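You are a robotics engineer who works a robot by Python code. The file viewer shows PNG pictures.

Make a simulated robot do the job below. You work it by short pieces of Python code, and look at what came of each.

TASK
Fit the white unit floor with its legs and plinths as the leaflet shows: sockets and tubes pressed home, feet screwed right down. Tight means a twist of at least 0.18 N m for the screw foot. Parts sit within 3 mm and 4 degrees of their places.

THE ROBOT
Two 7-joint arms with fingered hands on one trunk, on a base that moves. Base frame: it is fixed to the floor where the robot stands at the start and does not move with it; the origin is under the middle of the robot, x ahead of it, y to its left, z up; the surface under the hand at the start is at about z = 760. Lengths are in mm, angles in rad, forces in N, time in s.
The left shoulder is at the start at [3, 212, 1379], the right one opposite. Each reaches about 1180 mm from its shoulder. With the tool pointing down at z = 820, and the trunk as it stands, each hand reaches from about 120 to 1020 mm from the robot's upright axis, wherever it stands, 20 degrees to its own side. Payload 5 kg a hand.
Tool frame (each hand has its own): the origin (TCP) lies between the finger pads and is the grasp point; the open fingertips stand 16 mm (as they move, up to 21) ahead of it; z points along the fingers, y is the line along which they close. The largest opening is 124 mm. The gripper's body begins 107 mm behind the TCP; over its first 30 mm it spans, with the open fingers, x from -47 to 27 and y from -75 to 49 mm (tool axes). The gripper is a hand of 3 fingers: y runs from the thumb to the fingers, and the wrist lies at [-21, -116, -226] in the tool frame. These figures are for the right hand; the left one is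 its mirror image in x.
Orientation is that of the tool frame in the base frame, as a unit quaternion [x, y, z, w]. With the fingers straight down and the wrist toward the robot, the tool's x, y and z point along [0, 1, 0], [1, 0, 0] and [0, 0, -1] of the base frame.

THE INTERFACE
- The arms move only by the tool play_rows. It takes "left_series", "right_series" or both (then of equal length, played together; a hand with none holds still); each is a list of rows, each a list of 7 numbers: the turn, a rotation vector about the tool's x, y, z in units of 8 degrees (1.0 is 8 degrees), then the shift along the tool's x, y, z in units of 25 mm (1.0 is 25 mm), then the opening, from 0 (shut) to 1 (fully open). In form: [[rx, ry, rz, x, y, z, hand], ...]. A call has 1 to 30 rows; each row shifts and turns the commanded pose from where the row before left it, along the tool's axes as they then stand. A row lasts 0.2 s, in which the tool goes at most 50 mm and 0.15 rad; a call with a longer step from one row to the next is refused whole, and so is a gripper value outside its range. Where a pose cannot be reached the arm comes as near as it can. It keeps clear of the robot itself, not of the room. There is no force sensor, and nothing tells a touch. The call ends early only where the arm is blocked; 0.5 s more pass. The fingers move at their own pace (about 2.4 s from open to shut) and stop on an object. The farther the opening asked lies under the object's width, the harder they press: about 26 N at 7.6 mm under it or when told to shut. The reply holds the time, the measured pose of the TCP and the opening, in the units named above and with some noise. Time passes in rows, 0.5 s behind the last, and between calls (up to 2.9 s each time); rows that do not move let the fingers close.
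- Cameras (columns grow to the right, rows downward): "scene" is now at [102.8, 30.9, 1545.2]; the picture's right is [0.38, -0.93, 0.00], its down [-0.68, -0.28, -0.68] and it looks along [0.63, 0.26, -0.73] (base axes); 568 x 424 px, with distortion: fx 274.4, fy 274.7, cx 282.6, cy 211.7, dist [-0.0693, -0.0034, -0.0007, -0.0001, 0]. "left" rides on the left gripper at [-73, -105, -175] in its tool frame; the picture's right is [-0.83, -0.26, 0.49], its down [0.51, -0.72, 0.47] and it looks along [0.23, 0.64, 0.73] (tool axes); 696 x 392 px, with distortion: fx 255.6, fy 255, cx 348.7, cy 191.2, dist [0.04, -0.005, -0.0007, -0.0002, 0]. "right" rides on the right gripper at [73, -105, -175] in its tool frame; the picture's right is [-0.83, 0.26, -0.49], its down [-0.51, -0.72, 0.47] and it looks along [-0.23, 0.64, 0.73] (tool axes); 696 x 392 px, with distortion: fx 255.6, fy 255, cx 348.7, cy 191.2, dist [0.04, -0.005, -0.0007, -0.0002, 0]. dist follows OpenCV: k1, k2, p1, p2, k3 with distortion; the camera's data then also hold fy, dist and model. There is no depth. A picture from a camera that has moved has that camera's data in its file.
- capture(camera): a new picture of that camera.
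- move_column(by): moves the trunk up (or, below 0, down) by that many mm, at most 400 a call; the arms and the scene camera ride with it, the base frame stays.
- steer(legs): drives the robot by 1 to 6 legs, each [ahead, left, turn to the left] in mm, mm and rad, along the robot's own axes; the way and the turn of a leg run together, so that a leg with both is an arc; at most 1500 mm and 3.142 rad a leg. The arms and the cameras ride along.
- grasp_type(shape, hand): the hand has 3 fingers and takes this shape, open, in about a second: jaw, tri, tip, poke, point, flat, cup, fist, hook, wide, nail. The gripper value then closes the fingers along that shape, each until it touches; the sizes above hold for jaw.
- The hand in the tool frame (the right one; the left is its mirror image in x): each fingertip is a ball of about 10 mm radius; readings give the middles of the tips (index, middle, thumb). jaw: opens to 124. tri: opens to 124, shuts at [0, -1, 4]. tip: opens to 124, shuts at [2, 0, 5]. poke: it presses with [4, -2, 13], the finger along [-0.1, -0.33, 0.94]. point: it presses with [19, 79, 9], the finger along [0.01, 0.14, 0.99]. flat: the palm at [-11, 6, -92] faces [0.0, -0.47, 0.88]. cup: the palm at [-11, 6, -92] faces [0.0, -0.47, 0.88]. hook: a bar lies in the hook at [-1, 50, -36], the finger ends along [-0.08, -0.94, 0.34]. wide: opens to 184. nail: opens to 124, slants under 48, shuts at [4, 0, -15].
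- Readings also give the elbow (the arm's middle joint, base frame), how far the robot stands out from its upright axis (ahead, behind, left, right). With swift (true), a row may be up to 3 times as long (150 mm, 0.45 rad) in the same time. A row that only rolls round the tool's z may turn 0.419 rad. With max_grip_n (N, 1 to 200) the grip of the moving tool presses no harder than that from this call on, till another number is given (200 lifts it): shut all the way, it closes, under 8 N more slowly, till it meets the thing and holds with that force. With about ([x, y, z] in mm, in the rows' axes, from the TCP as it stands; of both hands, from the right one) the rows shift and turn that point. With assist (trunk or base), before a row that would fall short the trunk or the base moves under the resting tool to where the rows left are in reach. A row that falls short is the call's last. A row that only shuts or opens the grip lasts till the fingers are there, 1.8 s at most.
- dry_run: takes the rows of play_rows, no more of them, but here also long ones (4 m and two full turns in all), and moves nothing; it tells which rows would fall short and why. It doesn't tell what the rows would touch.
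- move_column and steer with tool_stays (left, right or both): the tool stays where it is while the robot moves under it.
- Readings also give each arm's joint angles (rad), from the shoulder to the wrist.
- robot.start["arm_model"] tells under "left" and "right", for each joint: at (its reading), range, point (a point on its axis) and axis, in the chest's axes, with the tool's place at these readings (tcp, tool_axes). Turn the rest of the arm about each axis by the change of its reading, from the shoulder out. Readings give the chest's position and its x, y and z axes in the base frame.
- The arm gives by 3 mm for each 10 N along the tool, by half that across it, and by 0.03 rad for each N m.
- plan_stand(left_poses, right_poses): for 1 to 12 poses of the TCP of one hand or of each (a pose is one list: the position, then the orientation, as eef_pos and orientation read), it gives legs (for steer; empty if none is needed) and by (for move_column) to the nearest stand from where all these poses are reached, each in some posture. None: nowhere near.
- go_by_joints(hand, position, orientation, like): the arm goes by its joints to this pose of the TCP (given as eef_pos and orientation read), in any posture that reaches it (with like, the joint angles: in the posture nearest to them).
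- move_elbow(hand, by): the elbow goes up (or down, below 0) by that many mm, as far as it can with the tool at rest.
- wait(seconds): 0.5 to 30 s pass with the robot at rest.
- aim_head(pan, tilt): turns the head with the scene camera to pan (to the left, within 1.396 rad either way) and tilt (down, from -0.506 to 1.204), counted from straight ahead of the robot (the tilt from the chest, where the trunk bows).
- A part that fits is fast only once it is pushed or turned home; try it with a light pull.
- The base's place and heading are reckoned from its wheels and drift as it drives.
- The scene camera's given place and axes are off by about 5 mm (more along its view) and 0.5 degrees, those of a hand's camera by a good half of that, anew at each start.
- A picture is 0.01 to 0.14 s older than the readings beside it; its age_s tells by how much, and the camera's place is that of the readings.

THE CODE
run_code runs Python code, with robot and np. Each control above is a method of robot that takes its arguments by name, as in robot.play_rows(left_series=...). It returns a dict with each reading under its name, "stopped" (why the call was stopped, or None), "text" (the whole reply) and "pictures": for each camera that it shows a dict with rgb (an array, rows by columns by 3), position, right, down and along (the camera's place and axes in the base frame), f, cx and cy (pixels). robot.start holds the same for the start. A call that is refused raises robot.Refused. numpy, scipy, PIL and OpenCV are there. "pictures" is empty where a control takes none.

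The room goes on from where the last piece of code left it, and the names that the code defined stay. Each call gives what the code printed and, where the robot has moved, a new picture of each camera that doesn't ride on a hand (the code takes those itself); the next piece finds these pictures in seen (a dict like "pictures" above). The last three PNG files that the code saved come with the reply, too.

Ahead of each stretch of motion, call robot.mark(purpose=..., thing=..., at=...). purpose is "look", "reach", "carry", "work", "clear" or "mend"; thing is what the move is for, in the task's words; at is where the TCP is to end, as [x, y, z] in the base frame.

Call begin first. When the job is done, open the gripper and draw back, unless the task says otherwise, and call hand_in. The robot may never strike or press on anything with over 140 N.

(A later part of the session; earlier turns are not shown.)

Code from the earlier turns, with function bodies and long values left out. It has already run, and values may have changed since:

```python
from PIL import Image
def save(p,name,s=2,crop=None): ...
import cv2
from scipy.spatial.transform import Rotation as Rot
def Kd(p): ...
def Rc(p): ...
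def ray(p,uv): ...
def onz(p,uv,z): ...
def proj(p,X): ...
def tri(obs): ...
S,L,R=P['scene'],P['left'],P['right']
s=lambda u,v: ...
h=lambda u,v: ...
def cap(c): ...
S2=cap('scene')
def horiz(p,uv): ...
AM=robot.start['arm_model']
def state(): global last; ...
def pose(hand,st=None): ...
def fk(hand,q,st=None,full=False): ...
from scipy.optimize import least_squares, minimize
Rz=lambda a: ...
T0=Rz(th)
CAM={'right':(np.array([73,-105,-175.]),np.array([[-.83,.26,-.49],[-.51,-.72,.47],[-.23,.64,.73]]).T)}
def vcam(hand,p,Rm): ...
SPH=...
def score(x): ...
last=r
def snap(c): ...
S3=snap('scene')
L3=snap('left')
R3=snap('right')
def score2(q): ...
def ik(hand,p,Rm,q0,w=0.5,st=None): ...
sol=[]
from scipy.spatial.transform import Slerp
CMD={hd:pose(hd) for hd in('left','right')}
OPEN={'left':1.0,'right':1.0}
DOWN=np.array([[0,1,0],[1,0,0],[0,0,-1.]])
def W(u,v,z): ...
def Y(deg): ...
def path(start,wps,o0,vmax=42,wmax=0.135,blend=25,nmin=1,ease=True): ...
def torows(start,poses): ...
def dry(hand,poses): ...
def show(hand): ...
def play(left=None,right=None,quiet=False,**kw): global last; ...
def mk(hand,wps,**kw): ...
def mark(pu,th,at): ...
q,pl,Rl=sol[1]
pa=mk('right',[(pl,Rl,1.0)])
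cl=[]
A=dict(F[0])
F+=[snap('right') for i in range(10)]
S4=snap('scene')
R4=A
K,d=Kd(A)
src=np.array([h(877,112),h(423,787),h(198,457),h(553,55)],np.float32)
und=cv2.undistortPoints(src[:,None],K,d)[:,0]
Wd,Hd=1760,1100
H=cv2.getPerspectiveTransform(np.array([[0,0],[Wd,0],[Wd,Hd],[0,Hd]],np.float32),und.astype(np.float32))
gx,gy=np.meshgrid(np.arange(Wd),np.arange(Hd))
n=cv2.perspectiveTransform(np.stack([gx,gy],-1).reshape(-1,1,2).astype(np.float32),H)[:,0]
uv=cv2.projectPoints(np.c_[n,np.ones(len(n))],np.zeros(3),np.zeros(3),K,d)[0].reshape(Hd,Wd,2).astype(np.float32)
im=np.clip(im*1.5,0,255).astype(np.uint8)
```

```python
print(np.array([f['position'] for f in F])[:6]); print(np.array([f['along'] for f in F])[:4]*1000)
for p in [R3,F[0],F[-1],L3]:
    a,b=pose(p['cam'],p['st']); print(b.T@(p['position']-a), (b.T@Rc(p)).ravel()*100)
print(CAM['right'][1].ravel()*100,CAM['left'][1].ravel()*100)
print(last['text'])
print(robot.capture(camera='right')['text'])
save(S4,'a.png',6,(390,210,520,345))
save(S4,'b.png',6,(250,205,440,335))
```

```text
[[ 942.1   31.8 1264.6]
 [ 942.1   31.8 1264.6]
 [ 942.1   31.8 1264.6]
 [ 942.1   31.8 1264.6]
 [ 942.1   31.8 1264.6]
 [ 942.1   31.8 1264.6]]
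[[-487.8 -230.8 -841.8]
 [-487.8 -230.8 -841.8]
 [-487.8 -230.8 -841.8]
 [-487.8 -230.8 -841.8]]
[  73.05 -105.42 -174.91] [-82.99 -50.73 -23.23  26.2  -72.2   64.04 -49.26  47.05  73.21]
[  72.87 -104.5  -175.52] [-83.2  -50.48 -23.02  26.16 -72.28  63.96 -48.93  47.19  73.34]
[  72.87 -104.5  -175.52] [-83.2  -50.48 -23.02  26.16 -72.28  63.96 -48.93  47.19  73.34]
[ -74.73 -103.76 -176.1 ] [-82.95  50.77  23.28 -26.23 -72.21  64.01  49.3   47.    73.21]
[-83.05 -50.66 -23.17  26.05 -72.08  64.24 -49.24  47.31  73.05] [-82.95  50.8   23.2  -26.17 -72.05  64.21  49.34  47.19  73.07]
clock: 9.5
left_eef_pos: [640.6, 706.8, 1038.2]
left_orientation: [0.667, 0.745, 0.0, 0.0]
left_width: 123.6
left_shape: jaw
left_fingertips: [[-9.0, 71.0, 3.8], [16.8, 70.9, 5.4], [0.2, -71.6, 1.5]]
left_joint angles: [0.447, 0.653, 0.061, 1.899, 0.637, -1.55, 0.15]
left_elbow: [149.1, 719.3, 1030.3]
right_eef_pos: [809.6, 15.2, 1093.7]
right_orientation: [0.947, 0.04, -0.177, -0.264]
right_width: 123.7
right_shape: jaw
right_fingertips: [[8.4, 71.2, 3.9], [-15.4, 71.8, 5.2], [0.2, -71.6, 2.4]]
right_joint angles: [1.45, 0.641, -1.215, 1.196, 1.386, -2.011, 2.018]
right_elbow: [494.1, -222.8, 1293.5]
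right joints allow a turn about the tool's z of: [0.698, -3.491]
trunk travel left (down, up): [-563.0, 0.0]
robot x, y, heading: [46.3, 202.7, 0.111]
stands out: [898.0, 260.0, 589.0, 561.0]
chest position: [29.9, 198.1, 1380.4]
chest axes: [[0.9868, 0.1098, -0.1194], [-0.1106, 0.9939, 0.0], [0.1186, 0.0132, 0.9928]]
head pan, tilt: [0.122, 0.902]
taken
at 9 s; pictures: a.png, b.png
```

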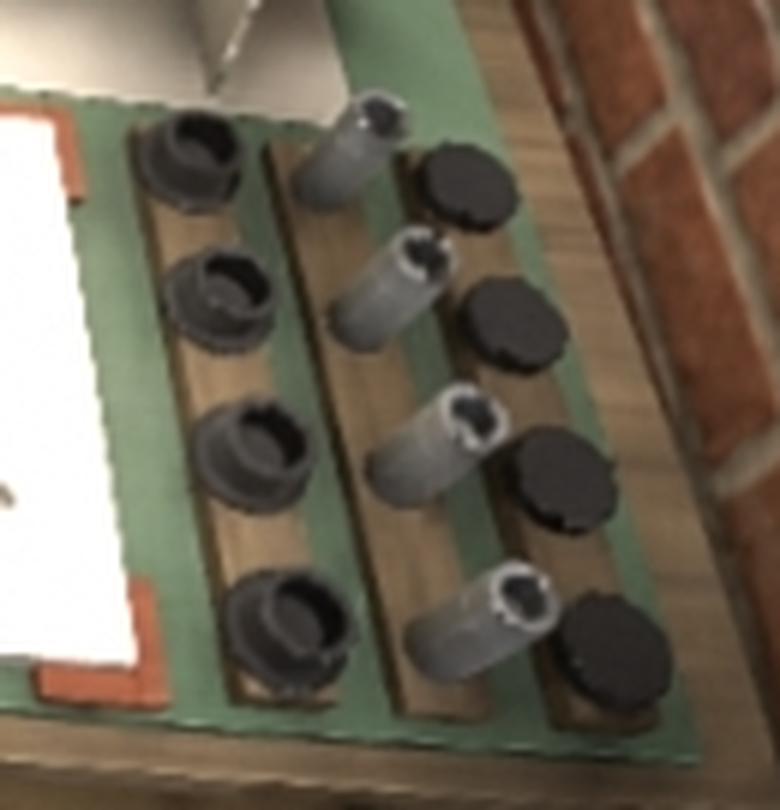

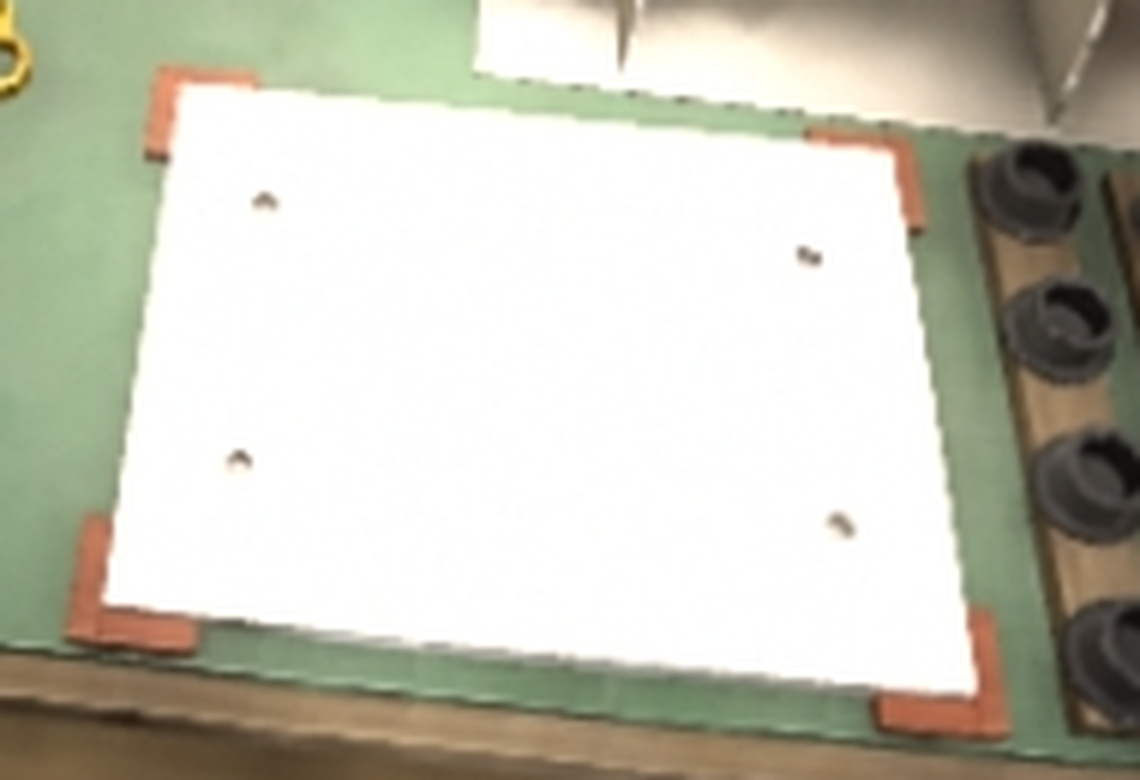

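```python
for p,c in((S,'scene'),(S2,'scene'),(L,'left'),(R,'right')): p['cam']=c;p['pre']=True
c6=lambda x0,y0,k:(lambda u,v:(x0+(u+.5)/k-.5,y0+(v+.5)/k-.5))
a4=c6(390,210,6);b4=c6(250,205,6);cR=c6(90,200,5);bL=c6(300,150,5);cS=c6(340,220,6);bR=c6(0,0,4)
OBS=[]
def add(p,f,**k):
    for n,uv in k.items(): OBS.append((p,n,np.array(f(*uv))))
add(S,s,hFL=(668,588),hFR=(878,635),hNL=(632,679),hNR=(864,738))
add(S,cS,s0=(312,156),s1=(311,288),s2=(306,435),s3=(302,597),t0=(484,146),t1=(496,281),t2=(507,433),t3=(513,608),f0=(592,230),f1=(606,365),f2=(622,519),f3=(638,693))
add(S2,s,hFL=(542,550),hFR=(755,552),hNL=(524,648),hNR=(760,651),t0=(908,495),t1=(921,545),t2=(933,602),t3=(949,666),c0=(438,503),c1=(562,452),c2=(498,419),bNL=(634,494),bNR=(915,503),stR=(962,340),stL=(621,328))
add(S4,b4,hFL=(265,202),hFR=(809,257),hNL=(239,461),hNR=(840,526),bNL=(476,71))
add(S4,a4,s0=(200,141),s1=(232,282),s2=(266,438),s3=(304,612),t0=(381,116),t1=(427,255),t2=(473,415),t3=(524,596),f0=(468,183),f1=(515,320),f2=(563,475),f3=(614,648))
add(S3,s,c0=(620,536),c1=(746,489),c2=(675,446),stL=(857,375))
add(R,cR,hFR=(38,180),s0=(604,152),s1=(451,419),s2=(238,780),t0=(869,199),t1=(755,471),t2=(598,845),f0=(1034,318),f1=(958,566),cFR=(416,40))
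add(R,bR,bNL=(62,511),bNR=(1130,947),stR=(1406,588))
add(L,bL,c0=(527,675),c1=(759,166),c2=(412,218),cFL=(834,499))
add(L,h,hFL=(1084,548),bNL=(1092,347))
add(L3,h,c0=(1195,428),c1=(1319,193),c2=(1070,236))
add(R3,h,c0=(291,347),c1=(214,219),hFL=(38,562),hFR=(499,720),cFL=(69,418),cFR=(604,639),bNL=(369,487),bNR=(771,685),t0=(783,735),stL=(442,255))
# careful: in R3 the clip seen at (291,347) is c1, the one at (214,219) is c2
OBS=[o for o in OBS if not(o[0] is R3 and o[1] in('c0','c1'))]
add(R3,h,c1=(291,347),c2=(214,219))
add(R4,h,hFL=(482,714),hNL=(601,741),c1=(261,657),stR=(877,112))
MOUNT={c:np.zeros(6) for c in('scene','left','right')}; DRIFT=np.zeros(3)
def corr(p,M=None,D=None):
    M=MOUNT if M is None else M; D=DRIFT if D is None else D
    m=M[p['cam']];Rm=Rc(p);pos=p['position']+Rm@m[:3];Rm=Rm@Rot.from_rotvec(m[3:]/1000).as_matrix()
    if p.get('pre'): Q=Rz(D[2]/1000);pos=Q@pos+[D[0],D[1],0];Rm=Q@Rm
    q=dict(p);q.update(position=pos,right=Rm[:,0],down=Rm[:,1],along=Rm[:,2]);return q
def BA(OBS,verbose=True,extra=None,sig_pose=(0.4,0.7)):
    global MOUNT,DRIFT,LM
    names=sorted({o[1] for o in OBS});names=[n for n in names if sum(o[1]==n for o in OBS)>1]
    ob=[o for o in OBS if o[1] in names]
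    ims=[];
    for o in ob:
        if not any(o[0] is i for i in ims): ims.append(o[0])
    X0=np.array([tri([(corr(o[0]),o[2]) for o in ob if o[1]==n])[0] for n in names])
    grp=[([names.index(o[1]) for o in ob if o[0] is i],np.array([o[2] for o in ob if o[0] is i]),np.array([o[3] if len(o)>3 else 0.5 for o in ob if o[0] is i])) for i in ims]
    nI=len(ims)
    def un(x): return dict(scene=x[:6],left=x[6:12],right=x[12:18]),x[18:21],x[21:21+6*nI].reshape(-1,6),x[21+6*nI:].reshape(-1,3)
    def f(x,det=False):
        M,D,E,X=un(x);r=[]
        for i,(idx,uv,sg),e in zip(ims,grp,E):
            r.append(((proj(corr(i,{i['cam']:M[i['cam']]+e},D),X[idx])-uv)/sg[:,None]).ravel())
        if det: return r
        r+=[x[:3]/5,x[3:6]/7,x[6:9]/2.5,x[9:12]/4,x[12:15]/2.5,x[15:18]/4,x[18:21]/8,(E[:,:3]/sig_pose[0]).ravel(),(E[:,3:]/sig_pose[1]).ravel()]
        Ld=dict(zip(names,X))
        for g in(['hFL','hFR','hNL','hNR','cFL','cFR'],['s0','s1','s2','s3'],['t0','t1','t2','t3'],['f0','f1','f2','f3'],['c0','c1','c2','c3'],['bNL','bNR']):
            z=np.array([Ld[n][2] for n in g if n in Ld])
            if len(z): r.append((z-z.mean())/0.15)
        if extra: r.append(extra(Ld,M))
        return np.concatenate(r)
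    x0=np.r_[MOUNT['scene'],MOUNT['left'],MOUNT['right'],DRIFT,np.zeros(6*nI),X0.ravel()]
    o=least_squares(f,x0,loss='soft_l1',f_scale=2)
    MOUNT,DRIFT,E,X=un(o.x);LM=dict(zip(names,X))
    sd=np.sqrt(np.diag(np.linalg.inv(o.jac.T@o.jac)));sM,sD,_,sX=un(sd)
    if verbose:
        for c in MOUNT: print(c,MOUNT[c],'+-',sM[c])
        print('drift',DRIFT,'cost',o.cost)
        for n,x,e in zip(names,X,sX): print(n,x@T0,'+-',e)
        for i,r,g in zip(ims,f(o.x,True),grp):
            r=r.reshape(-1,2);print(i['cam'],i.get('id'),'rms',np.sqrt((r**2).mean()).round(2),[(names[k],x.round(1)) for k,x in zip(g[0],r) if np.abs(x).max()>2.5])
BA(OBS)
```

```text
scene [ 3.79  2.79 -2.25 -4.23  4.52 -7.45] +- [2.95 3.38 2.61 3.49 2.93 2.61]
left [-1.35 -0.47  3.99 -1.61 -4.16 -0.49] +- [1.98 1.97 2.12 3.36 3.33 2.82]
right [ 1.09  3.06 -2.41 -3.35  3.03 -2.03] +- [1.76 1.67 1.71 2.88 2.49 2.48]
drift [ 0.02 -5.38  2.58] cost 28.231400302986724
bNL [764.04 104.46 775.59] +- [0.83 1.4  2.45]
bNR [ 756.63 -312.41  775.59] +- [1.51 1.65 2.46]
c0 [727.84 385.41 785.42] +- [1.12 1.87 2.42]
c1 [837.37 218.78 785.4 ] +- [0.94 1.64 2.42]
c2 [909.54 336.   785.44] +- [1.28 1.92 2.42]
cFL [723.26 272.08 789.72] +- [0.94 1.69 2.32]
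cFR [ 727.82 -126.02  789.73] +- [1.06 1.28 2.32]
f0 [ 706.21 -350.97  802.44] +- [1.99 1.81 3.62]
f1 [ 621.06 -352.03  802.44] +- [1.73 1.81 3.62]
f2 [ 535.8  -353.11  802.44] +- [2.27 2.24 3.62]
f3 [ 450.43 -353.97  802.44] +- [2.19 2.33 3.62]
hFL [648.09 217.69 789.74] +- [0.86 1.5  2.31]
hFR [651.87 -71.63 789.73] +- [0.92 1.23 2.32]
hNL [498.95 216.56 789.74] +- [1.41 1.71 2.32]
hNR [501.7  -73.78 789.73] +- [1.58 1.56 2.32]
s0 [ 704.08 -195.18  815.34] +- [1.39 1.35 2.78]
s1 [ 618.14 -196.64  815.34] +- [1.28 1.35 2.78]
s2 [ 533.03 -197.3   815.34] +- [1.29 1.41 2.77]
s3 [ 449.98 -198.56  815.34] +- [1.85 1.78 2.78]
stL [ 803.29  102.47 1037.48] +- [2.68 1.76 3.35]
stR [ 795.78 -313.86 1036.83] +- [1.51 1.42 2.04]
t0 [ 703.85 -273.52  856.54] +- [1.37 1.45 2.61]
t1 [ 618.91 -274.87  856.56] +- [1.45 1.44 2.61]
t2 [ 534.17 -275.79  856.56] +- [1.45 1.49 2.61]
t3 [ 449.93 -277.31  856.55] +- [1.83 1.78 2.61]
scene None rms 0.36 []
scene None rms 0.52 []
scene 19 rms 0.39 []
scene 0 rms 0.31 []
right None rms 0.3 []
left None rms 0.44 []
left 1 rms 0.16 []
right 2 rms 0.57 []
right 3 rms 1.7 [('c1', array([0.2, 4.5]))]
at 9 s; pictures: none, as the robot has not moved
```

```python
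from scipy.ndimage import map_coordinates, gaussian_filter
def ortho(p,c,z,half,k=6,gain=1.0):
    q=corr(p);n=int(2*half*k);g=(np.arange(n)-(n-1)/2)/k
    vv,uu=np.meshgrid(c[1]-g,c[0]-g)
    X=np.stack([uu,vv,np.full_like(uu,z)],-1).reshape(-1,3)@T0.T
    uv=fproj(q,X).reshape(n,n,2).astype(np.float32)
    return np.clip(cv2.remap(p['rgb'],uv[...,0],uv[...,1],cv2.INTER_CUBIC)*gain,0,255).astype(np.uint8)
def fproj(q,X):
    Xc=(np.atleast_2d(X)-q['position'])@Rc(q);x=Xc[:,0]/Xc[:,2];y=Xc[:,1]/Xc[:,2];k1,k2,p1,p2,k3=q['dist'];r2=x*x+y*y;f=1+k1*r2+k2*r2*r2
    return np.stack([q['f']*(x*f+2*p1*x*y+p2*(r2+2*x*x))+q['cx'],q['fy']*(y*f+p1*(r2+2*y*y)+2*p2*x*y)+q['cy']],-1)
def circ(c,r,n=90,Rm=None):
    a=np.linspace(0,2*np.pi,n);d=np.stack([r*np.cos(a),r*np.sin(a),0*a],-1)
    return np.array(c)+(d if Rm is None else d@Rm.T)
def over(p,curves,center,half=60,k=8,gain=1.3,gam=1.0):
    q=corr(p);c=fproj(q,center)[0];x0,y0=int(c[0]-half),int(c[1]-half)
    im=Image.fromarray(p['rgb']).crop((x0,y0,x0+2*half,y0+2*half)).resize((2*half*k,2*half*k),Image.BICUBIC)
    im=np.ascontiguousarray(np.clip(255*(np.array(im)/255*gain)**gam,0,255).astype(np.uint8))
    cols=[(255,0,0),(0,255,0),(0,160,255),(255,255,0),(255,0,255),(0,255,255)]
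    for i,cv in enumerate(curves):
        for uv in (fproj(q,cv)-[x0,y0]+.5)*k-.5: cv2.circle(im,(int(round(uv[0])),int(round(uv[1]))),1,cols[i%6],-1)
    return im
def sv(name,*ims):
    Hh=max(i.shape[0] for i in ims);Image.fromarray(np.hstack([np.pad(i,((0,Hh-i.shape[0]),(0,4),(0,0))) for i in ims])).save(name)
dd=np.abs(S3['rgb'].astype(int)-S4['rgb'].astype(int)).astype(np.uint8)
sv('a.png',*[np.array(Image.fromarray(x).crop((320,140,440,235)).resize((600,475),Image.BICUBIC)) for x in(S3['rgb'],S4['rgb'])])
s0=LM['s0'];Z=np.array([0,0,1.])
cs=[circ(s0,23),circ(s0,17),circ(s0-16*Z,31),circ(s0-16*Z,23),circ(s0-20*Z,31)]
sv('b.png',over(R,cs,s0,35,10,2),over(R3,cs,s0,35,10,2),over(S4,cs,s0,17,20,2))
t0=LM['t0'];f0=LM['f0']
cs=[circ(t0,16),circ(t0,11),circ(t0-70*Z,16),circ(f0,26),circ(f0-8*Z,26)]
sv('c.png',over(R,cs,(t0+f0)/2,45,9,2),over(R3,cs,(t0+f0)/2,45,9,2))
```

```text
at 9 s; pictures: a.png, c.png
```

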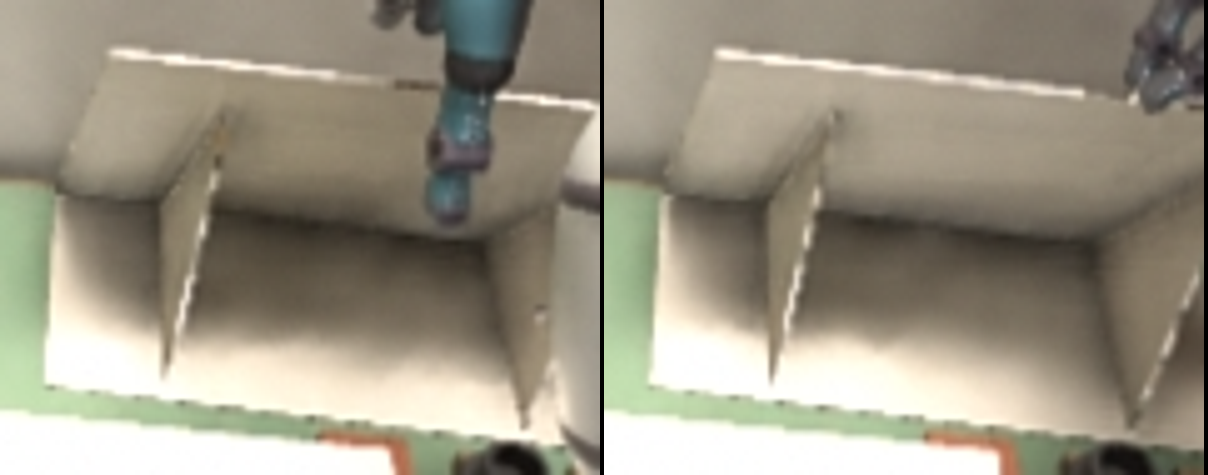

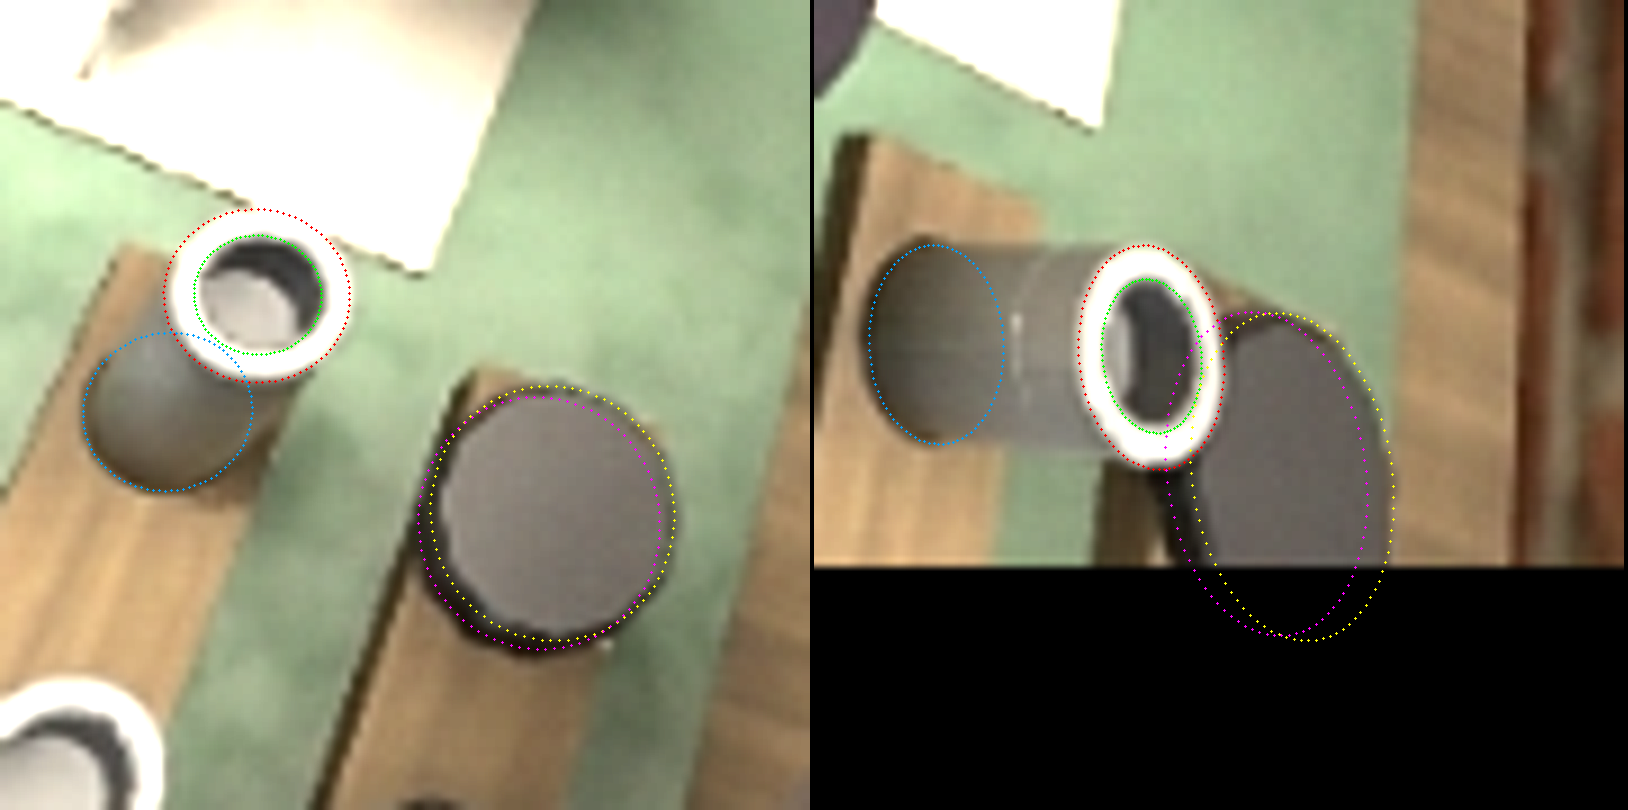

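View /workdir/runs/start0/b.png

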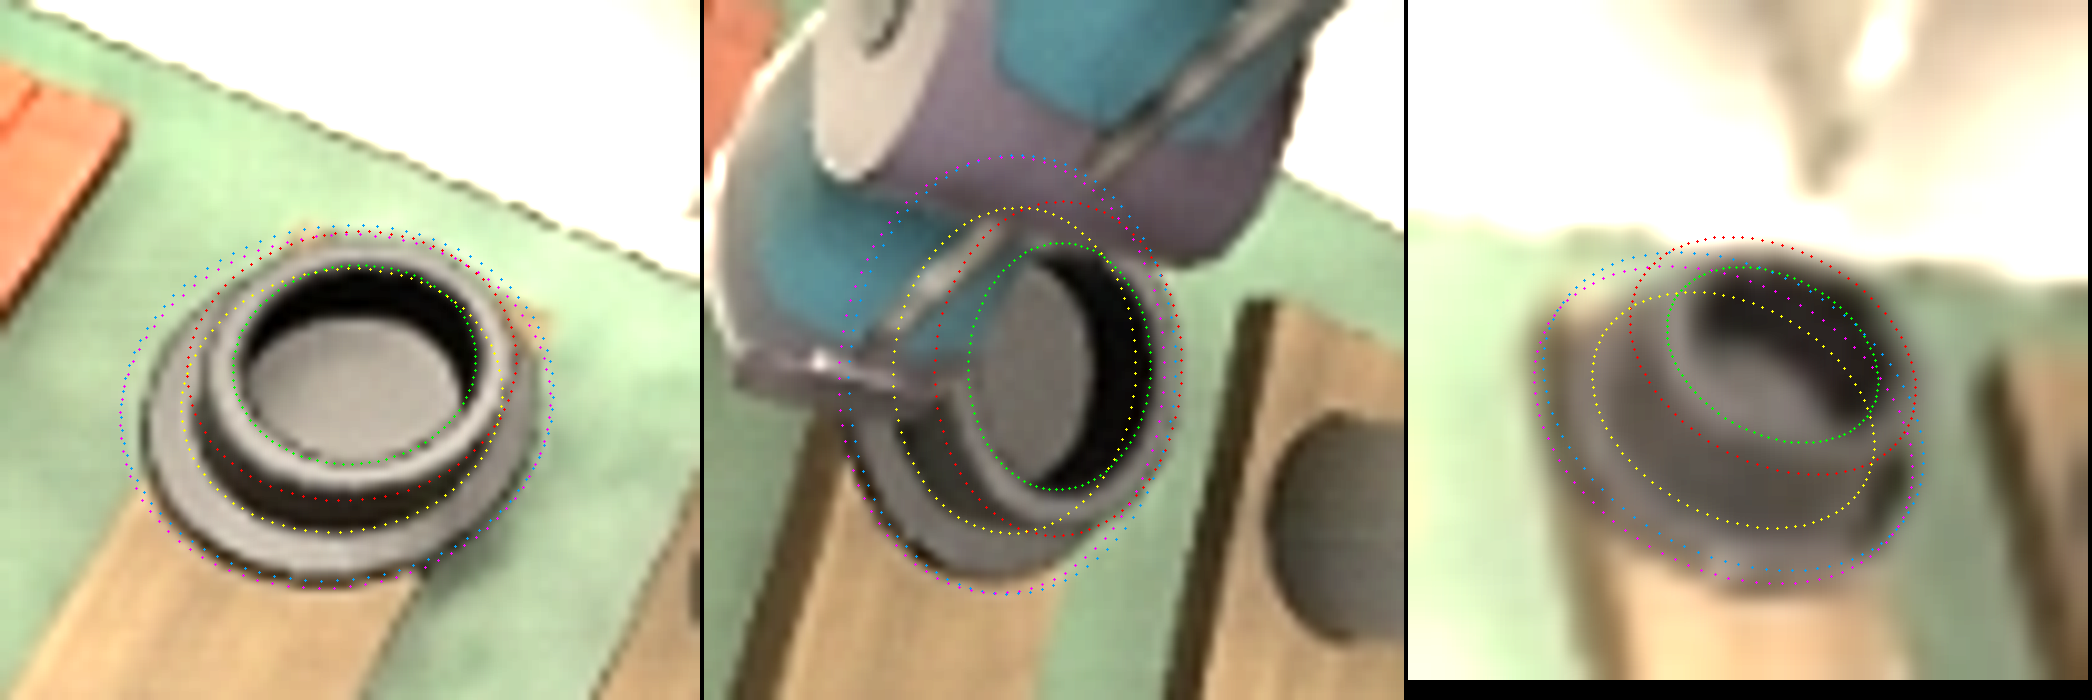

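```python
sup=[tri([(corr(R),bR(977,860)),(corr(S4),(425.3,224.7)),(corr(S2),s(862,492))])[0]@T0, tri([(corr(R),bR(1150,520)),(corr(S2),s(882,365))])[0]@T0]
print(sup, onz(corr(R),h(618,340),776)@T0, onz(corr(L),h(940,232),776)@T0, onz(corr(R4),h(553,55),790)@T0)
def standpts():
    a=np.linspace(0,1,25);pts=[]
    for v in np.linspace(-315,103,60):
        for t in a: pts.append([797+t*135,v,1037-t*260])
    for v in(-237,25):
        for t in a: pts.append([763+t*60,v,776+t*210])
    return np.array(pts)
SP=standpts()
def spheres(hand,o):
    w=62*o+10
    A_=np.array([[8,w,4,11],[-16,w,4,11],[0,-w,2,11],[-4,w*.55+35,-40,20],[0,-w*.6-20,-40,20],[-5,45,-80,28],[0,-45,-90,30],[-10,-15,-120,45],[-15,-55,-150,45],[-21,-83,-182,50],[-21,-116,-226,75],[73,-105,-175,30]],float)
    if hand=='left': A_[:,0]*=-1
    return A_
def clear(hand,poses):
    out=[]
    for p,Rm,o in poses:
        A_=spheres(hand,o);Wp=(A_[:,:3]@Rm.T+p)@T0
        out.append(min((np.linalg.norm(Wp[:,None]-SP[None],axis=2).min(1)-A_[:,3]).min(),(965-Wp[:,0]-A_[:,3]).min()+10))
    return np.array(out).round()
p,Rm=CMD['right']
Rmid=Slerp([0,1],Rot.from_matrix([Rm,Y(0)]))(0.3).as_matrix()
pa=mk('right',[(p+W(-12,0,22),Rm,1.0),(W(715,-85,1110),Rmid,0.9),(W(630,-150,975),Y(0),0.52)],blend=15)
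print(clear('right',pa)); dry('right',pa)
```

```text
[array([ 766.18, -229.93,  784.3 ]), array([ 831.69, -231.5 ,  969.6 ])] [ 944.67 -316.56  776.  ] [950.8   98.87 776.  ] [ 944.42 -309.1   790.  ]
[15. 28. 33. 42. 51. 51. 50. 52. 50. 51. 55. 62. 72. 84. 91.]
15 every row is in reach
right fingertips at the last pose, as now bent (base frame): [[712.0, -65.0, 971.0], [716.0, -89.0, 970.0], [571.0, -89.0, 973.0]]
at 9 s; pictures: scene
```

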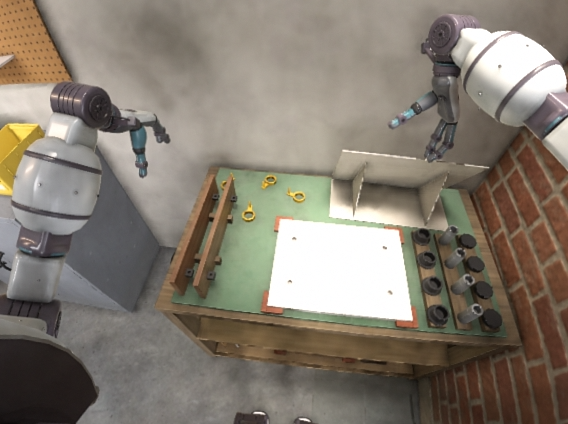

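```python
def simq(hand,poses,q=None):
    q=np.array(last[hand+'_joint angles']) if q is None else q;out=[]
    for p,Rm,o in poses:
        q,e=ik(hand,p,Rm,q,w=1.0);out.append(np.r_[fk(hand,q,full=True)[2][3]@T0,q,e])
    return np.array(out)
sm=simq('right',pa);print(sm)
mark("reach","socket",LM['s1'])
play(right=pa[:6])
```

```text
[[ 461.06 -291.91 1319.73    1.52    0.68   -1.31    1.25    1.48   -1.98    2.05    0.  ]
 [ 446.59 -311.8  1321.7     1.52    0.73   -1.32    1.36    1.46   -1.96    2.02    0.  ]
 [ 430.5  -331.31 1322.08    1.51    0.79   -1.32    1.48    1.42   -1.93    1.96    0.  ]
 [ 413.78 -349.63 1322.88    1.51    0.84   -1.33    1.6     1.38   -1.89    1.9     0.  ]
 [ 396.39 -366.82 1323.81    1.5     0.89   -1.34    1.7     1.33   -1.85    1.84    0.  ]
 [ 380.44 -380.68 1321.57    1.48    0.93   -1.35    1.78    1.27   -1.79    1.76    0.  ]
 [ 363.83 -393.76 1318.76    1.47    0.98   -1.37    1.84    1.2    -1.72    1.68    0.  ]
 [ 345.97 -406.6  1316.24    1.44    1.02   -1.38    1.91    1.14   -1.64    1.6     0.  ]
 [ 326.9  -419.06 1314.15    1.42    1.07   -1.4     1.96    1.07   -1.56    1.53    0.  ]
 [ 306.73 -430.97 1312.65    1.4     1.11   -1.42    2.02    1.     -1.47    1.45    0.  ]
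 [ 285.67 -442.16 1311.91    1.37    1.16   -1.44    2.06    0.93   -1.37    1.37    0.  ]
 [ 264.06 -452.41 1312.07    1.34    1.21   -1.46    2.1     0.86   -1.26    1.3     0.  ]
 [ 242.36 -461.56 1313.2     1.31    1.26   -1.48    2.13    0.79   -1.15    1.22    0.  ]
 [ 221.17 -469.44 1315.28    1.28    1.3    -1.5     2.15    0.72   -1.03    1.15    0.  ]
 [ 210.95 -472.88 1316.62    1.26    1.33   -1.51    2.15    0.69   -0.96    1.12    0.  ]]
right t 11.1 tcp [ 705.98  -90.32 1096.2 ] err [-1.21  0.65 -1.4 ] rot [-0.14  0.15  0.22] w 113.8 
   elbow [ 379.5  -383.24 1352.6 ] q [1.58, 0.935, -1.491, 1.773, 1.319, -1.726, 1.78] chest [28.4, 197.5, 1381.8]
at 11 s; pictures: scene
```

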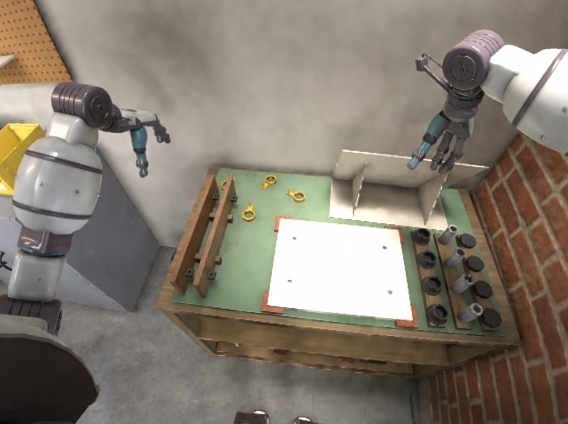

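```python
print(last['stands out'],last['robot x, y, heading'],(np.r_[last['robot x, y, heading'][:2],0]@T0))
for uv in [(935,885),(945,960),(958,1050)]: print('floor',onz(corr(S2),s(*uv),0)@T0)
for n,uv in dict(tFR=(968,408),tNR=(1080,748)).items(): print(n,onz(corr(S2),s(*uv),772)@T0)
def ikel(hand,p,Rm,q0,ez):
    rg=np.array(AM[hand]['range'])
    def f(q):
        a,b,pts,_=fk(hand,q,full=True); return np.r_[a-p,200*Rot.from_matrix(Rm.T@b).as_rotvec(),pts[3,2]-ez]
    o=least_squares(f,q0); return o.x,np.linalg.norm(o.fun)
for idx in (5,9,14):
  q=np.array(last['right_joint angles'])
  for ez in (1350,1300,1250,1200,1150,1100,1050,1000,950):
    q,e=ikel('right',pa[idx][0],pa[idx][1],q,ez);print(idx,ez,fk('right',q,full=True)[2][3]@T0,q,round(e,1))
save(S2,'a.png',4,(340,140,568,424))
```

```text
[744.0, 260.0, 589.0, 659.0] [46.4, 202.7, 0.111] [ 67.98 196.52   0.  ]
floor [ 383.23 -491.09    0.  ]
floor [ 243.28 -489.28    0.  ]
floor [  89.76 -490.58    0.  ]
tFR [ 973.53 -439.29  772.  ]
tNR [ 388.66 -448.34  772.  ]
5 1350 [ 380.86 -382.6  1350.  ] [ 1.58  0.94 -1.49  1.77  1.32 -1.72  1.78] 0.0
5 1300 [ 379.26 -376.42 1300.  ] [ 1.4   0.92 -1.24  1.77  1.22 -1.84  1.74] 0.0
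5 1250 [ 378.43 -362.26 1250.  ] [ 1.23  0.87 -1.01  1.77  1.11 -1.96  1.69] 0.0
5 1200 [ 378.48 -338.96 1200.  ] [ 1.09  0.79 -0.79  1.77  0.98 -2.07  1.62] 0.0
5 1150 [ 379.65 -304.03 1150.  ] [ 0.97  0.68 -0.59  1.77  0.81 -2.19  1.51] 0.0
5 1100 [ 382.51 -251.53 1100.  ] [ 0.87  0.54 -0.39  1.77  0.58 -2.3   1.34] 0.0
5 1050 [ 389.27 -158.5  1050.  ] [ 0.81  0.31 -0.15  1.77  0.15 -2.39  1.  ] 0.0
5 1000 [ 383.27  -48.24 1017.41] [ 0.75  0.06  0.08  1.84 -0.32 -2.33  0.63] 23.4
5 950 [357.23 -45.31 996.21] [ 0.68  0.05  0.08  1.93 -0.31 -2.27  0.65] 61.0
9 1350 [ 312.61 -431.21 1350.  ] [ 1.57  1.11 -1.64  2.01  1.04 -1.39  1.49] 0.0
9 1300 [ 304.28 -429.42 1300.  ] [ 1.32  1.1  -1.34  2.01  0.98 -1.49  1.43] 0.0
9 1250 [ 297.11 -420.63 1250.  ] [ 1.1   1.06 -1.06  2.01  0.92 -1.59  1.36] 0.0
9 1200 [ 291.19 -404.4  1200.  ] [ 0.91  0.99 -0.82  2.01  0.84 -1.69  1.28] 0.0
9 1150 [ 286.67 -379.68 1150.  ] [ 0.78  0.9  -0.61  2.01  0.75 -1.78  1.19] 0.0
9 1100 [ 283.92 -344.37 1100.  ] [ 0.67  0.78 -0.44  2.01  0.64 -1.88  1.07] 0.0
9 1050 [ 283.69 -293.9  1050.  ] [ 0.6   0.64 -0.28  2.01  0.49 -1.97  0.92] 0.0
9 1000 [ 288.27 -214.54 1000.  ] [ 0.55  0.43 -0.11  2.01  0.27 -2.05  0.69] 0.0
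9 950 [298.78 -56.46 959.56] [ 0.54  0.07  0.15  2.03 -0.15 -2.05  0.26] 12.0
14 1350 [ 224.63 -471.58 1350.  ] [ 1.56  1.31 -1.86  2.15  0.68 -0.91  1.2 ] 0.0
14 1300 [ 204.32 -472.04 1300.  ] [ 1.09  1.32 -1.34  2.15  0.69 -0.99  1.08] 0.0
14 1250 [ 186.46 -465.41 1250.  ] [ 0.71  1.26 -0.89  2.15  0.69 -1.07  0.96] 0.0
14 1200 [ 171.04 -451.66 1200.  ] [ 0.48  1.17 -0.6   2.15  0.68 -1.15  0.85] 0.0
14 1150 [ 158.23 -430.34 1150.  ] [ 0.34  1.07 -0.4   2.15  0.66 -1.23  0.74] 0.0
14 1100 [ 148.41 -400.34 1100.  ] [ 0.26  0.94 -0.25  2.15  0.63 -1.31  0.63] 0.0
14 1050 [ 142.33 -359.49 1050.  ] [ 0.22  0.8  -0.13  2.15  0.59 -1.4   0.5 ] 0.0
14 1000 [ 141.63 -302.99 1000.  ] [ 0.21  0.64 -0.02  2.15  0.52 -1.5   0.35] 0.0
14 950 [ 151.43 -216.    950.  ] [ 0.22  0.42  0.12  2.15  0.42 -1.6   0.13] 0.0
at 11 s; pictures: a.png
```

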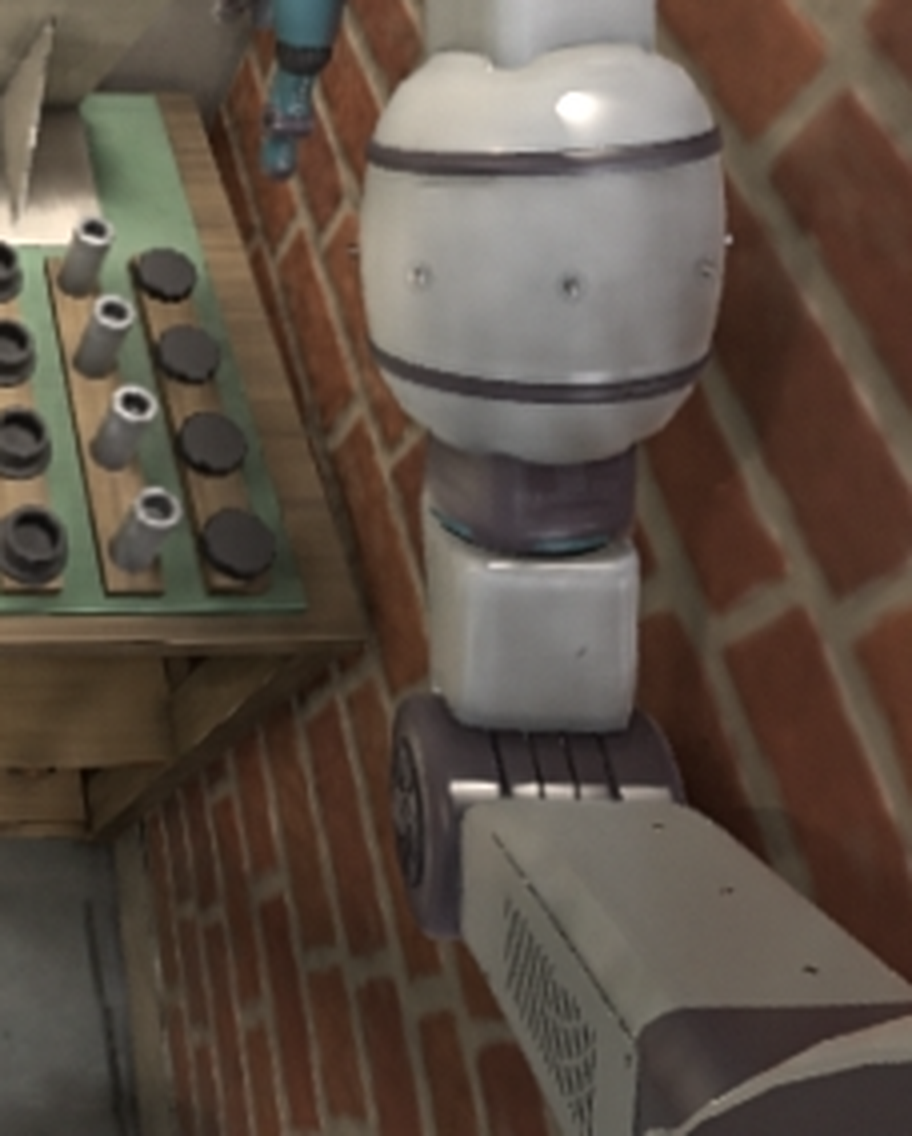

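```python
qn=np.array(last['right_joint angles'])
pt=W(630,-150,960);Rt=Y(0)
qt,e=ikel('right',pt,Rt,np.array([0.21,0.64,-0.02,2.15,0.52,-1.5,0.35]),975);print(qt,e)
for t in np.linspace(0,1,11):
    p,Rm,pts,_=fk('right',qn+(qt-qn)*t,full=True)
    print(round(t,1),p@T0,'elbow',pts[3]@T0,clear('right',[(p,Rm,0.92)]))
```

```text
[ 0.19  0.55  0.03  2.13  0.47 -1.51  0.26] 3.5845536875910123e-13
0.0 [ 707.33  -88.91 1096.87] elbow [ 382.47 -381.19 1349.62] [48.]
0.1 [ 705.71  -46.18 1082.53] elbow [ 389.42 -369.26 1308.72] [35.]
0.2 [ 702.48  -10.73 1070.89] elbow [ 389.71 -357.4  1265.47] [28.]
0.3 [ 698.87   15.64 1061.49] elbow [ 382.9  -345.67 1220.98] [21.]
0.4 [ 695.7    31.28 1053.32] elbow [ 368.7  -334.1  1176.41] [17.]
0.5 [ 693.09   34.76 1044.96] elbow [ 347.02 -322.73 1132.97] [15.]
0.6 [ 690.28   24.98 1034.84] elbow [ 317.95 -311.54 1091.88] [15.]
0.7 [ 685.53    1.27 1021.57] elbow [ 281.77 -300.49 1054.37] [17.]
0.8 [ 676.18  -36.42 1004.33] elbow [ 238.96 -289.55 1021.63] [26.]
0.9 [658.88 -87.37 983.3 ] elbow [ 190.2  -278.63  994.83] [47.]
1.0 [ 630. -150.  960.] elbow [ 136.36 -267.64  975.  ] [82.]
at 11 s; pictures: none, as the robot has not moved
```

```python
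pt=W(585,-160,965);Rt=Y(0)
qt,e=ikel('right',pt,Rt,qt,975);print(qt,e)
cl=[];ev=[]
for t in np.linspace(0,1,21):
    p,Rm,pts,_=fk('right',qn+(qt-qn)*t,full=True);cl.append(clear('right',[(p,Rm,0.92)])[0]);ev.append((pts[3]@T0)[1])
print(np.array(cl),np.round(ev))
assert min(cl)>25 and min(ev[1:])>ev[0]
def gj(hand,p,Rm,like):
    global last
    last=robot.go_by_joints(hand=hand,position=[float(x) for x in p],orientation=[float(x) for x in Rot.from_matrix(Rm).as_quat()],like=[float(x) for x in like])
    CMD[hand]=(p,Rm);show(hand)
gj('right',pt,Rt,qt)
print(last['text'])
R5=snap('right');save(R5,'a.png',2)
```

```text
[ 0.08  0.56  0.11  2.23  0.5  -1.52  0.25] 4.725549528398731e-13
[ 48.  42.  39.  35.  31.  28.  27.  27.  28.  30.  32.  34.  37.  41.  46.  52.  61.  72.  86. 103. 124.] [-381. -375. -370. -364. -358. -353. -347. -342. -336. -331. -326. -321. -316. -310. -305. -300. -295. -290. -285. -280. -275.]
right t 17.7 tcp [ 583.86 -159.06  963.9 ] err [-1.14  0.94 -1.1 ] rot [-0.09 -0.08 -0.19] w 108.4 
   elbow [  93.15 -279.17  978.  ] q [0.086, 0.569, 0.106, 2.232, 0.503, -1.517, 0.267] chest [28.3, 197.3, 1380.6]  
clock: 17.7
left_eef_pos: [640.7, 706.8, 1038.3]
left_orientation: [0.667, 0.745, 0.0, 0.0]
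left_width: 123.6
left_shape: jaw
left_fingertips: [[-9.0, 71.0, 3.8], [16.8, 70.9, 5.4], [0.2, -71.6, 1.5]]
left_joint angles: [0.445, 0.653, 0.059, 1.897, 0.637, -1.55, 0.15]
left_elbow: [148.0, 719.6, 1030.8]
right_eef_pos: [597.6, -95.2, 963.9]
right_orientation: [0.669, 0.743, 0.0, 0.001]
right_width: 108.4
right_shape: jaw
right_fingertips: [[9.2, 63.2, 4.9], [-15.5, 63.8, 4.3], [-0.1, -63.6, 3.3]]
right_joint angles: [0.086, 0.569, 0.106, 2.232, 0.503, -1.517, 0.267]
right_elbow: [122.7, -267.5, 978.0]
trunk travel left (down, up): [-563.0, 0.0]
robot x, y, heading: [46.3, 202.7, 0.111]
stands out: [744.0, 260.0, 589.0, 560.0]
chest position: [28.3, 197.3, 1380.6]
chest axes: [[0.9869, 0.1098, -0.1181], [-0.1106, 0.9939, 0.0], [0.1173, 0.0131, 0.993]]
head pan, tilt: [0.122, 0.902]
at 18 s; pictures: scene, a.png
```

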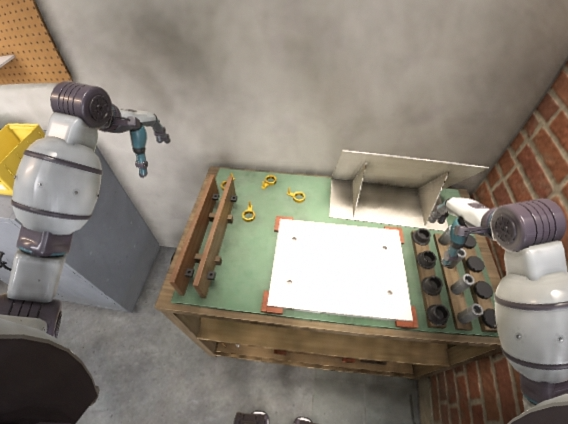

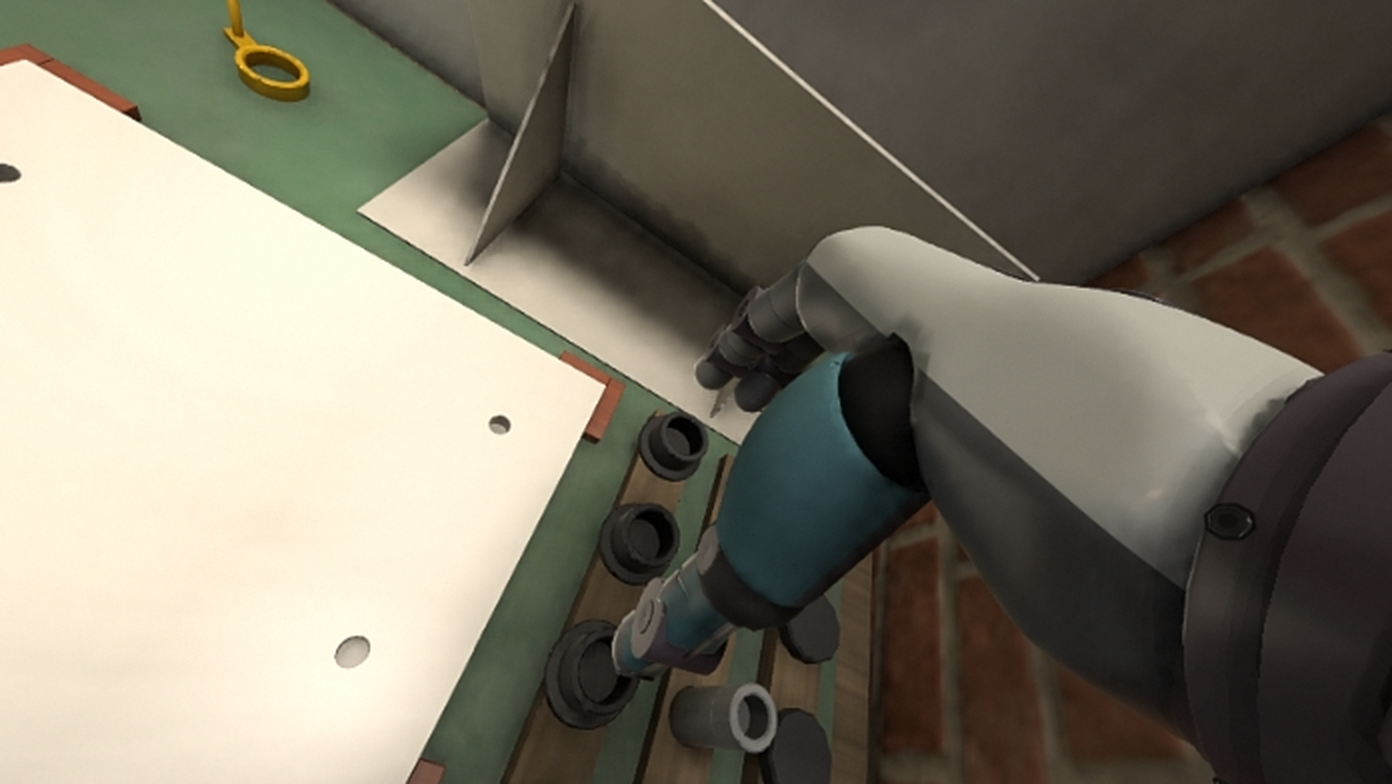

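```python
def gray(p,ch=None):
    g=p['rgb'].astype(float); return g.mean(2) if ch is None else g@np.array(ch,float)
def edgepts(p,X,r,sign,w=2.5,arc=None,n=72,ch=None,Rm=None,log=True):
    q=corr(p);g=gray(p,ch)
    if log and ch is None: g=np.log(g+8)*60
    a=np.radians(np.linspace(0,360,n,endpoint=False) if arc is None else np.linspace(arc[0],arc[1],n))
    D=np.stack([np.cos(a),np.sin(a),0*a],-1)@(T0 if Rm is None else Rm).T
    t=np.arange(-w-1,w+1.001,0.1)
    Pn=X+D[:,None]*(r+t)[None,:,None]
    uv=fproj(q,Pn.reshape(-1,3))
    pr=map_coordinates(g,[uv[:,1],uv[:,0]],order=3,mode='nearest').reshape(n,-1)
    gr=gaussian_filter(pr,(0,3),order=(0,1))*10
    gr=gr*sign if sign else np.abs(gr)
    k=gr[:,10:-10].argmax(1)+10;st=gr[np.arange(n),k]
    uv=uv.reshape(n,-1,2)[np.arange(n),k]
    ok=(k>10)&(k<len(t)-11)&(st>0.25*np.percentile(st,75))&(uv[:,0]>1)&(uv[:,1]>1)&(uv[:,0]<g.shape[1]-2)&(uv[:,1]<g.shape[0]-2)
    return Pn[np.arange(n),k][ok]
def fitc(p,X,r,sign,w=2.5,arc=None,fixr=False,it=3,ch=None):
    X=np.array(X,float)
    for i in range(it):
        E=edgepts(p,X,r,sign,w if i==0 else max(1.2,w/2),arc,ch=ch)
        f=lambda x:np.r_[np.linalg.norm(E[:,:2]-x[:2],axis=1)-x[2],(x[2]-r)*(30 if fixr else 0.01)]
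        o=least_squares(f,[X[0],X[1],r],loss='cauchy',f_scale=0.3);X[:2]=o.x[:2];r=o.x[2]
    return X,r,np.median(np.abs(o.fun[:-1])),len(E)
def setobs(p,n,uv,sg=0.5):
    global OBS
    OBS=[o for o in OBS if not(o[0] is p and o[1]==n)];OBS.append((p,n,np.array(uv,float),sg))
def autoobs(p,n,r,sign,X=None,sg=0.25,use=True,**kw):
    X0=LM[n] if X is None else X
    X,rr,md,k=fitc(p,X0,r,sign,**kw)
    print(p['cam'],p.get('id'),n,X@T0,'d',((X-LM[n])@T0)[:2] if n in LM else '','r %.2f md %.2f n %d'%(rr,md,k))
    if use: setobs(p,n,fproj(corr(p),X)[0],sg)
    return over(p,[circ(X,rr,40)],X,int(max(12,1.5*rr*255/np.linalg.norm(X-p['position']))),max(2,int(140/max(12,1.5*rr*255/np.linalg.norm(X-p['position'])))),1.0,0.6)
ims=[]
for p,ns in((R5,['hFR','hNR']),(R3,['hFR','hFL']),(R,['hFR']),(L,['hFL'])):
    for n in ns: ims.append(autoobs(p,n,7.5,+1,w=3.5))
sv('a.png',*ims);ims=[]
for p,ns in((R5,['s0','s1']),(R,['s0','s1','s2'])):
    for n in ns: ims.append(autoobs(p,n,16.5,+1,w=3))
sv('b.png',*ims);ims=[]
for p,ns in((R5,['t2']),(R3,['t0']),(R,['t0','t1','t2'])):
    for n in ns: ims.append(autoobs(p,n,15.5,-1,w=3))
sv('c.png',*ims)
```

```text
right 20 hFR [650.08 -72.09 789.73] d [-1.78 -0.46] r 7.03 md 0.14 n 72
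right 20 hNR [501.08 -74.43 789.73] d [-0.62 -0.64] r 7.36 md 0.05 n 70
right 2 hFR [651.76 -71.11 789.73] d [-0.11  0.52] r 7.16 md 0.05 n 72
right 2 hFL [648.22 217.82 789.74] d [0.13 0.13] r 7.22 md 0.14 n 72
right None hFR [651.78 -72.14 789.73] d [-0.08 -0.51] r 7.16 md 0.05 n 72
left None hFL [647.97 217.68 789.74] d [-0.12 -0.01] r 7.25 md 0.05 n 72
right 20 s0 [ 703.1  -196.36  815.34] d [-0.97 -1.18] r 16.33 md 0.29 n 53
right 20 s1 [ 617.69 -197.67  815.34] d [-0.45 -1.03] r 16.53 md 0.20 n 55
right None s0 [ 703.63 -196.45  815.34] d [-0.44 -1.27] r 16.95 md 0.28 n 71
right None s1 [ 618.48 -197.4   815.34] d [ 0.34 -0.76] r 17.17 md 0.18 n 71
right None s2 [ 533.3  -198.63  815.34] d [ 0.27 -1.33] r 17.26 md 0.10 n 72
right 20 t2 [ 533.81 -276.18  856.56] d [-0.36 -0.39] r 16.05 md 0.15 n 72
right 2 t0 [ 703.7  -273.15  856.54] d [-0.15  0.36] r 15.96 md 0.20 n 72
right None t0 [ 704.17 -274.11  856.54] d [ 0.32 -0.59] r 15.52 md 0.18 n 63
right None t1 [ 619.34 -275.33  856.56] d [ 0.42 -0.46] r 15.64 md 0.13 n 72
right None t2 [ 534.29 -276.43  856.56] d [ 0.12 -0.64] r 15.56 md 0.11 n 72
at 18 s; pictures: a.png, b.png, c.png
```

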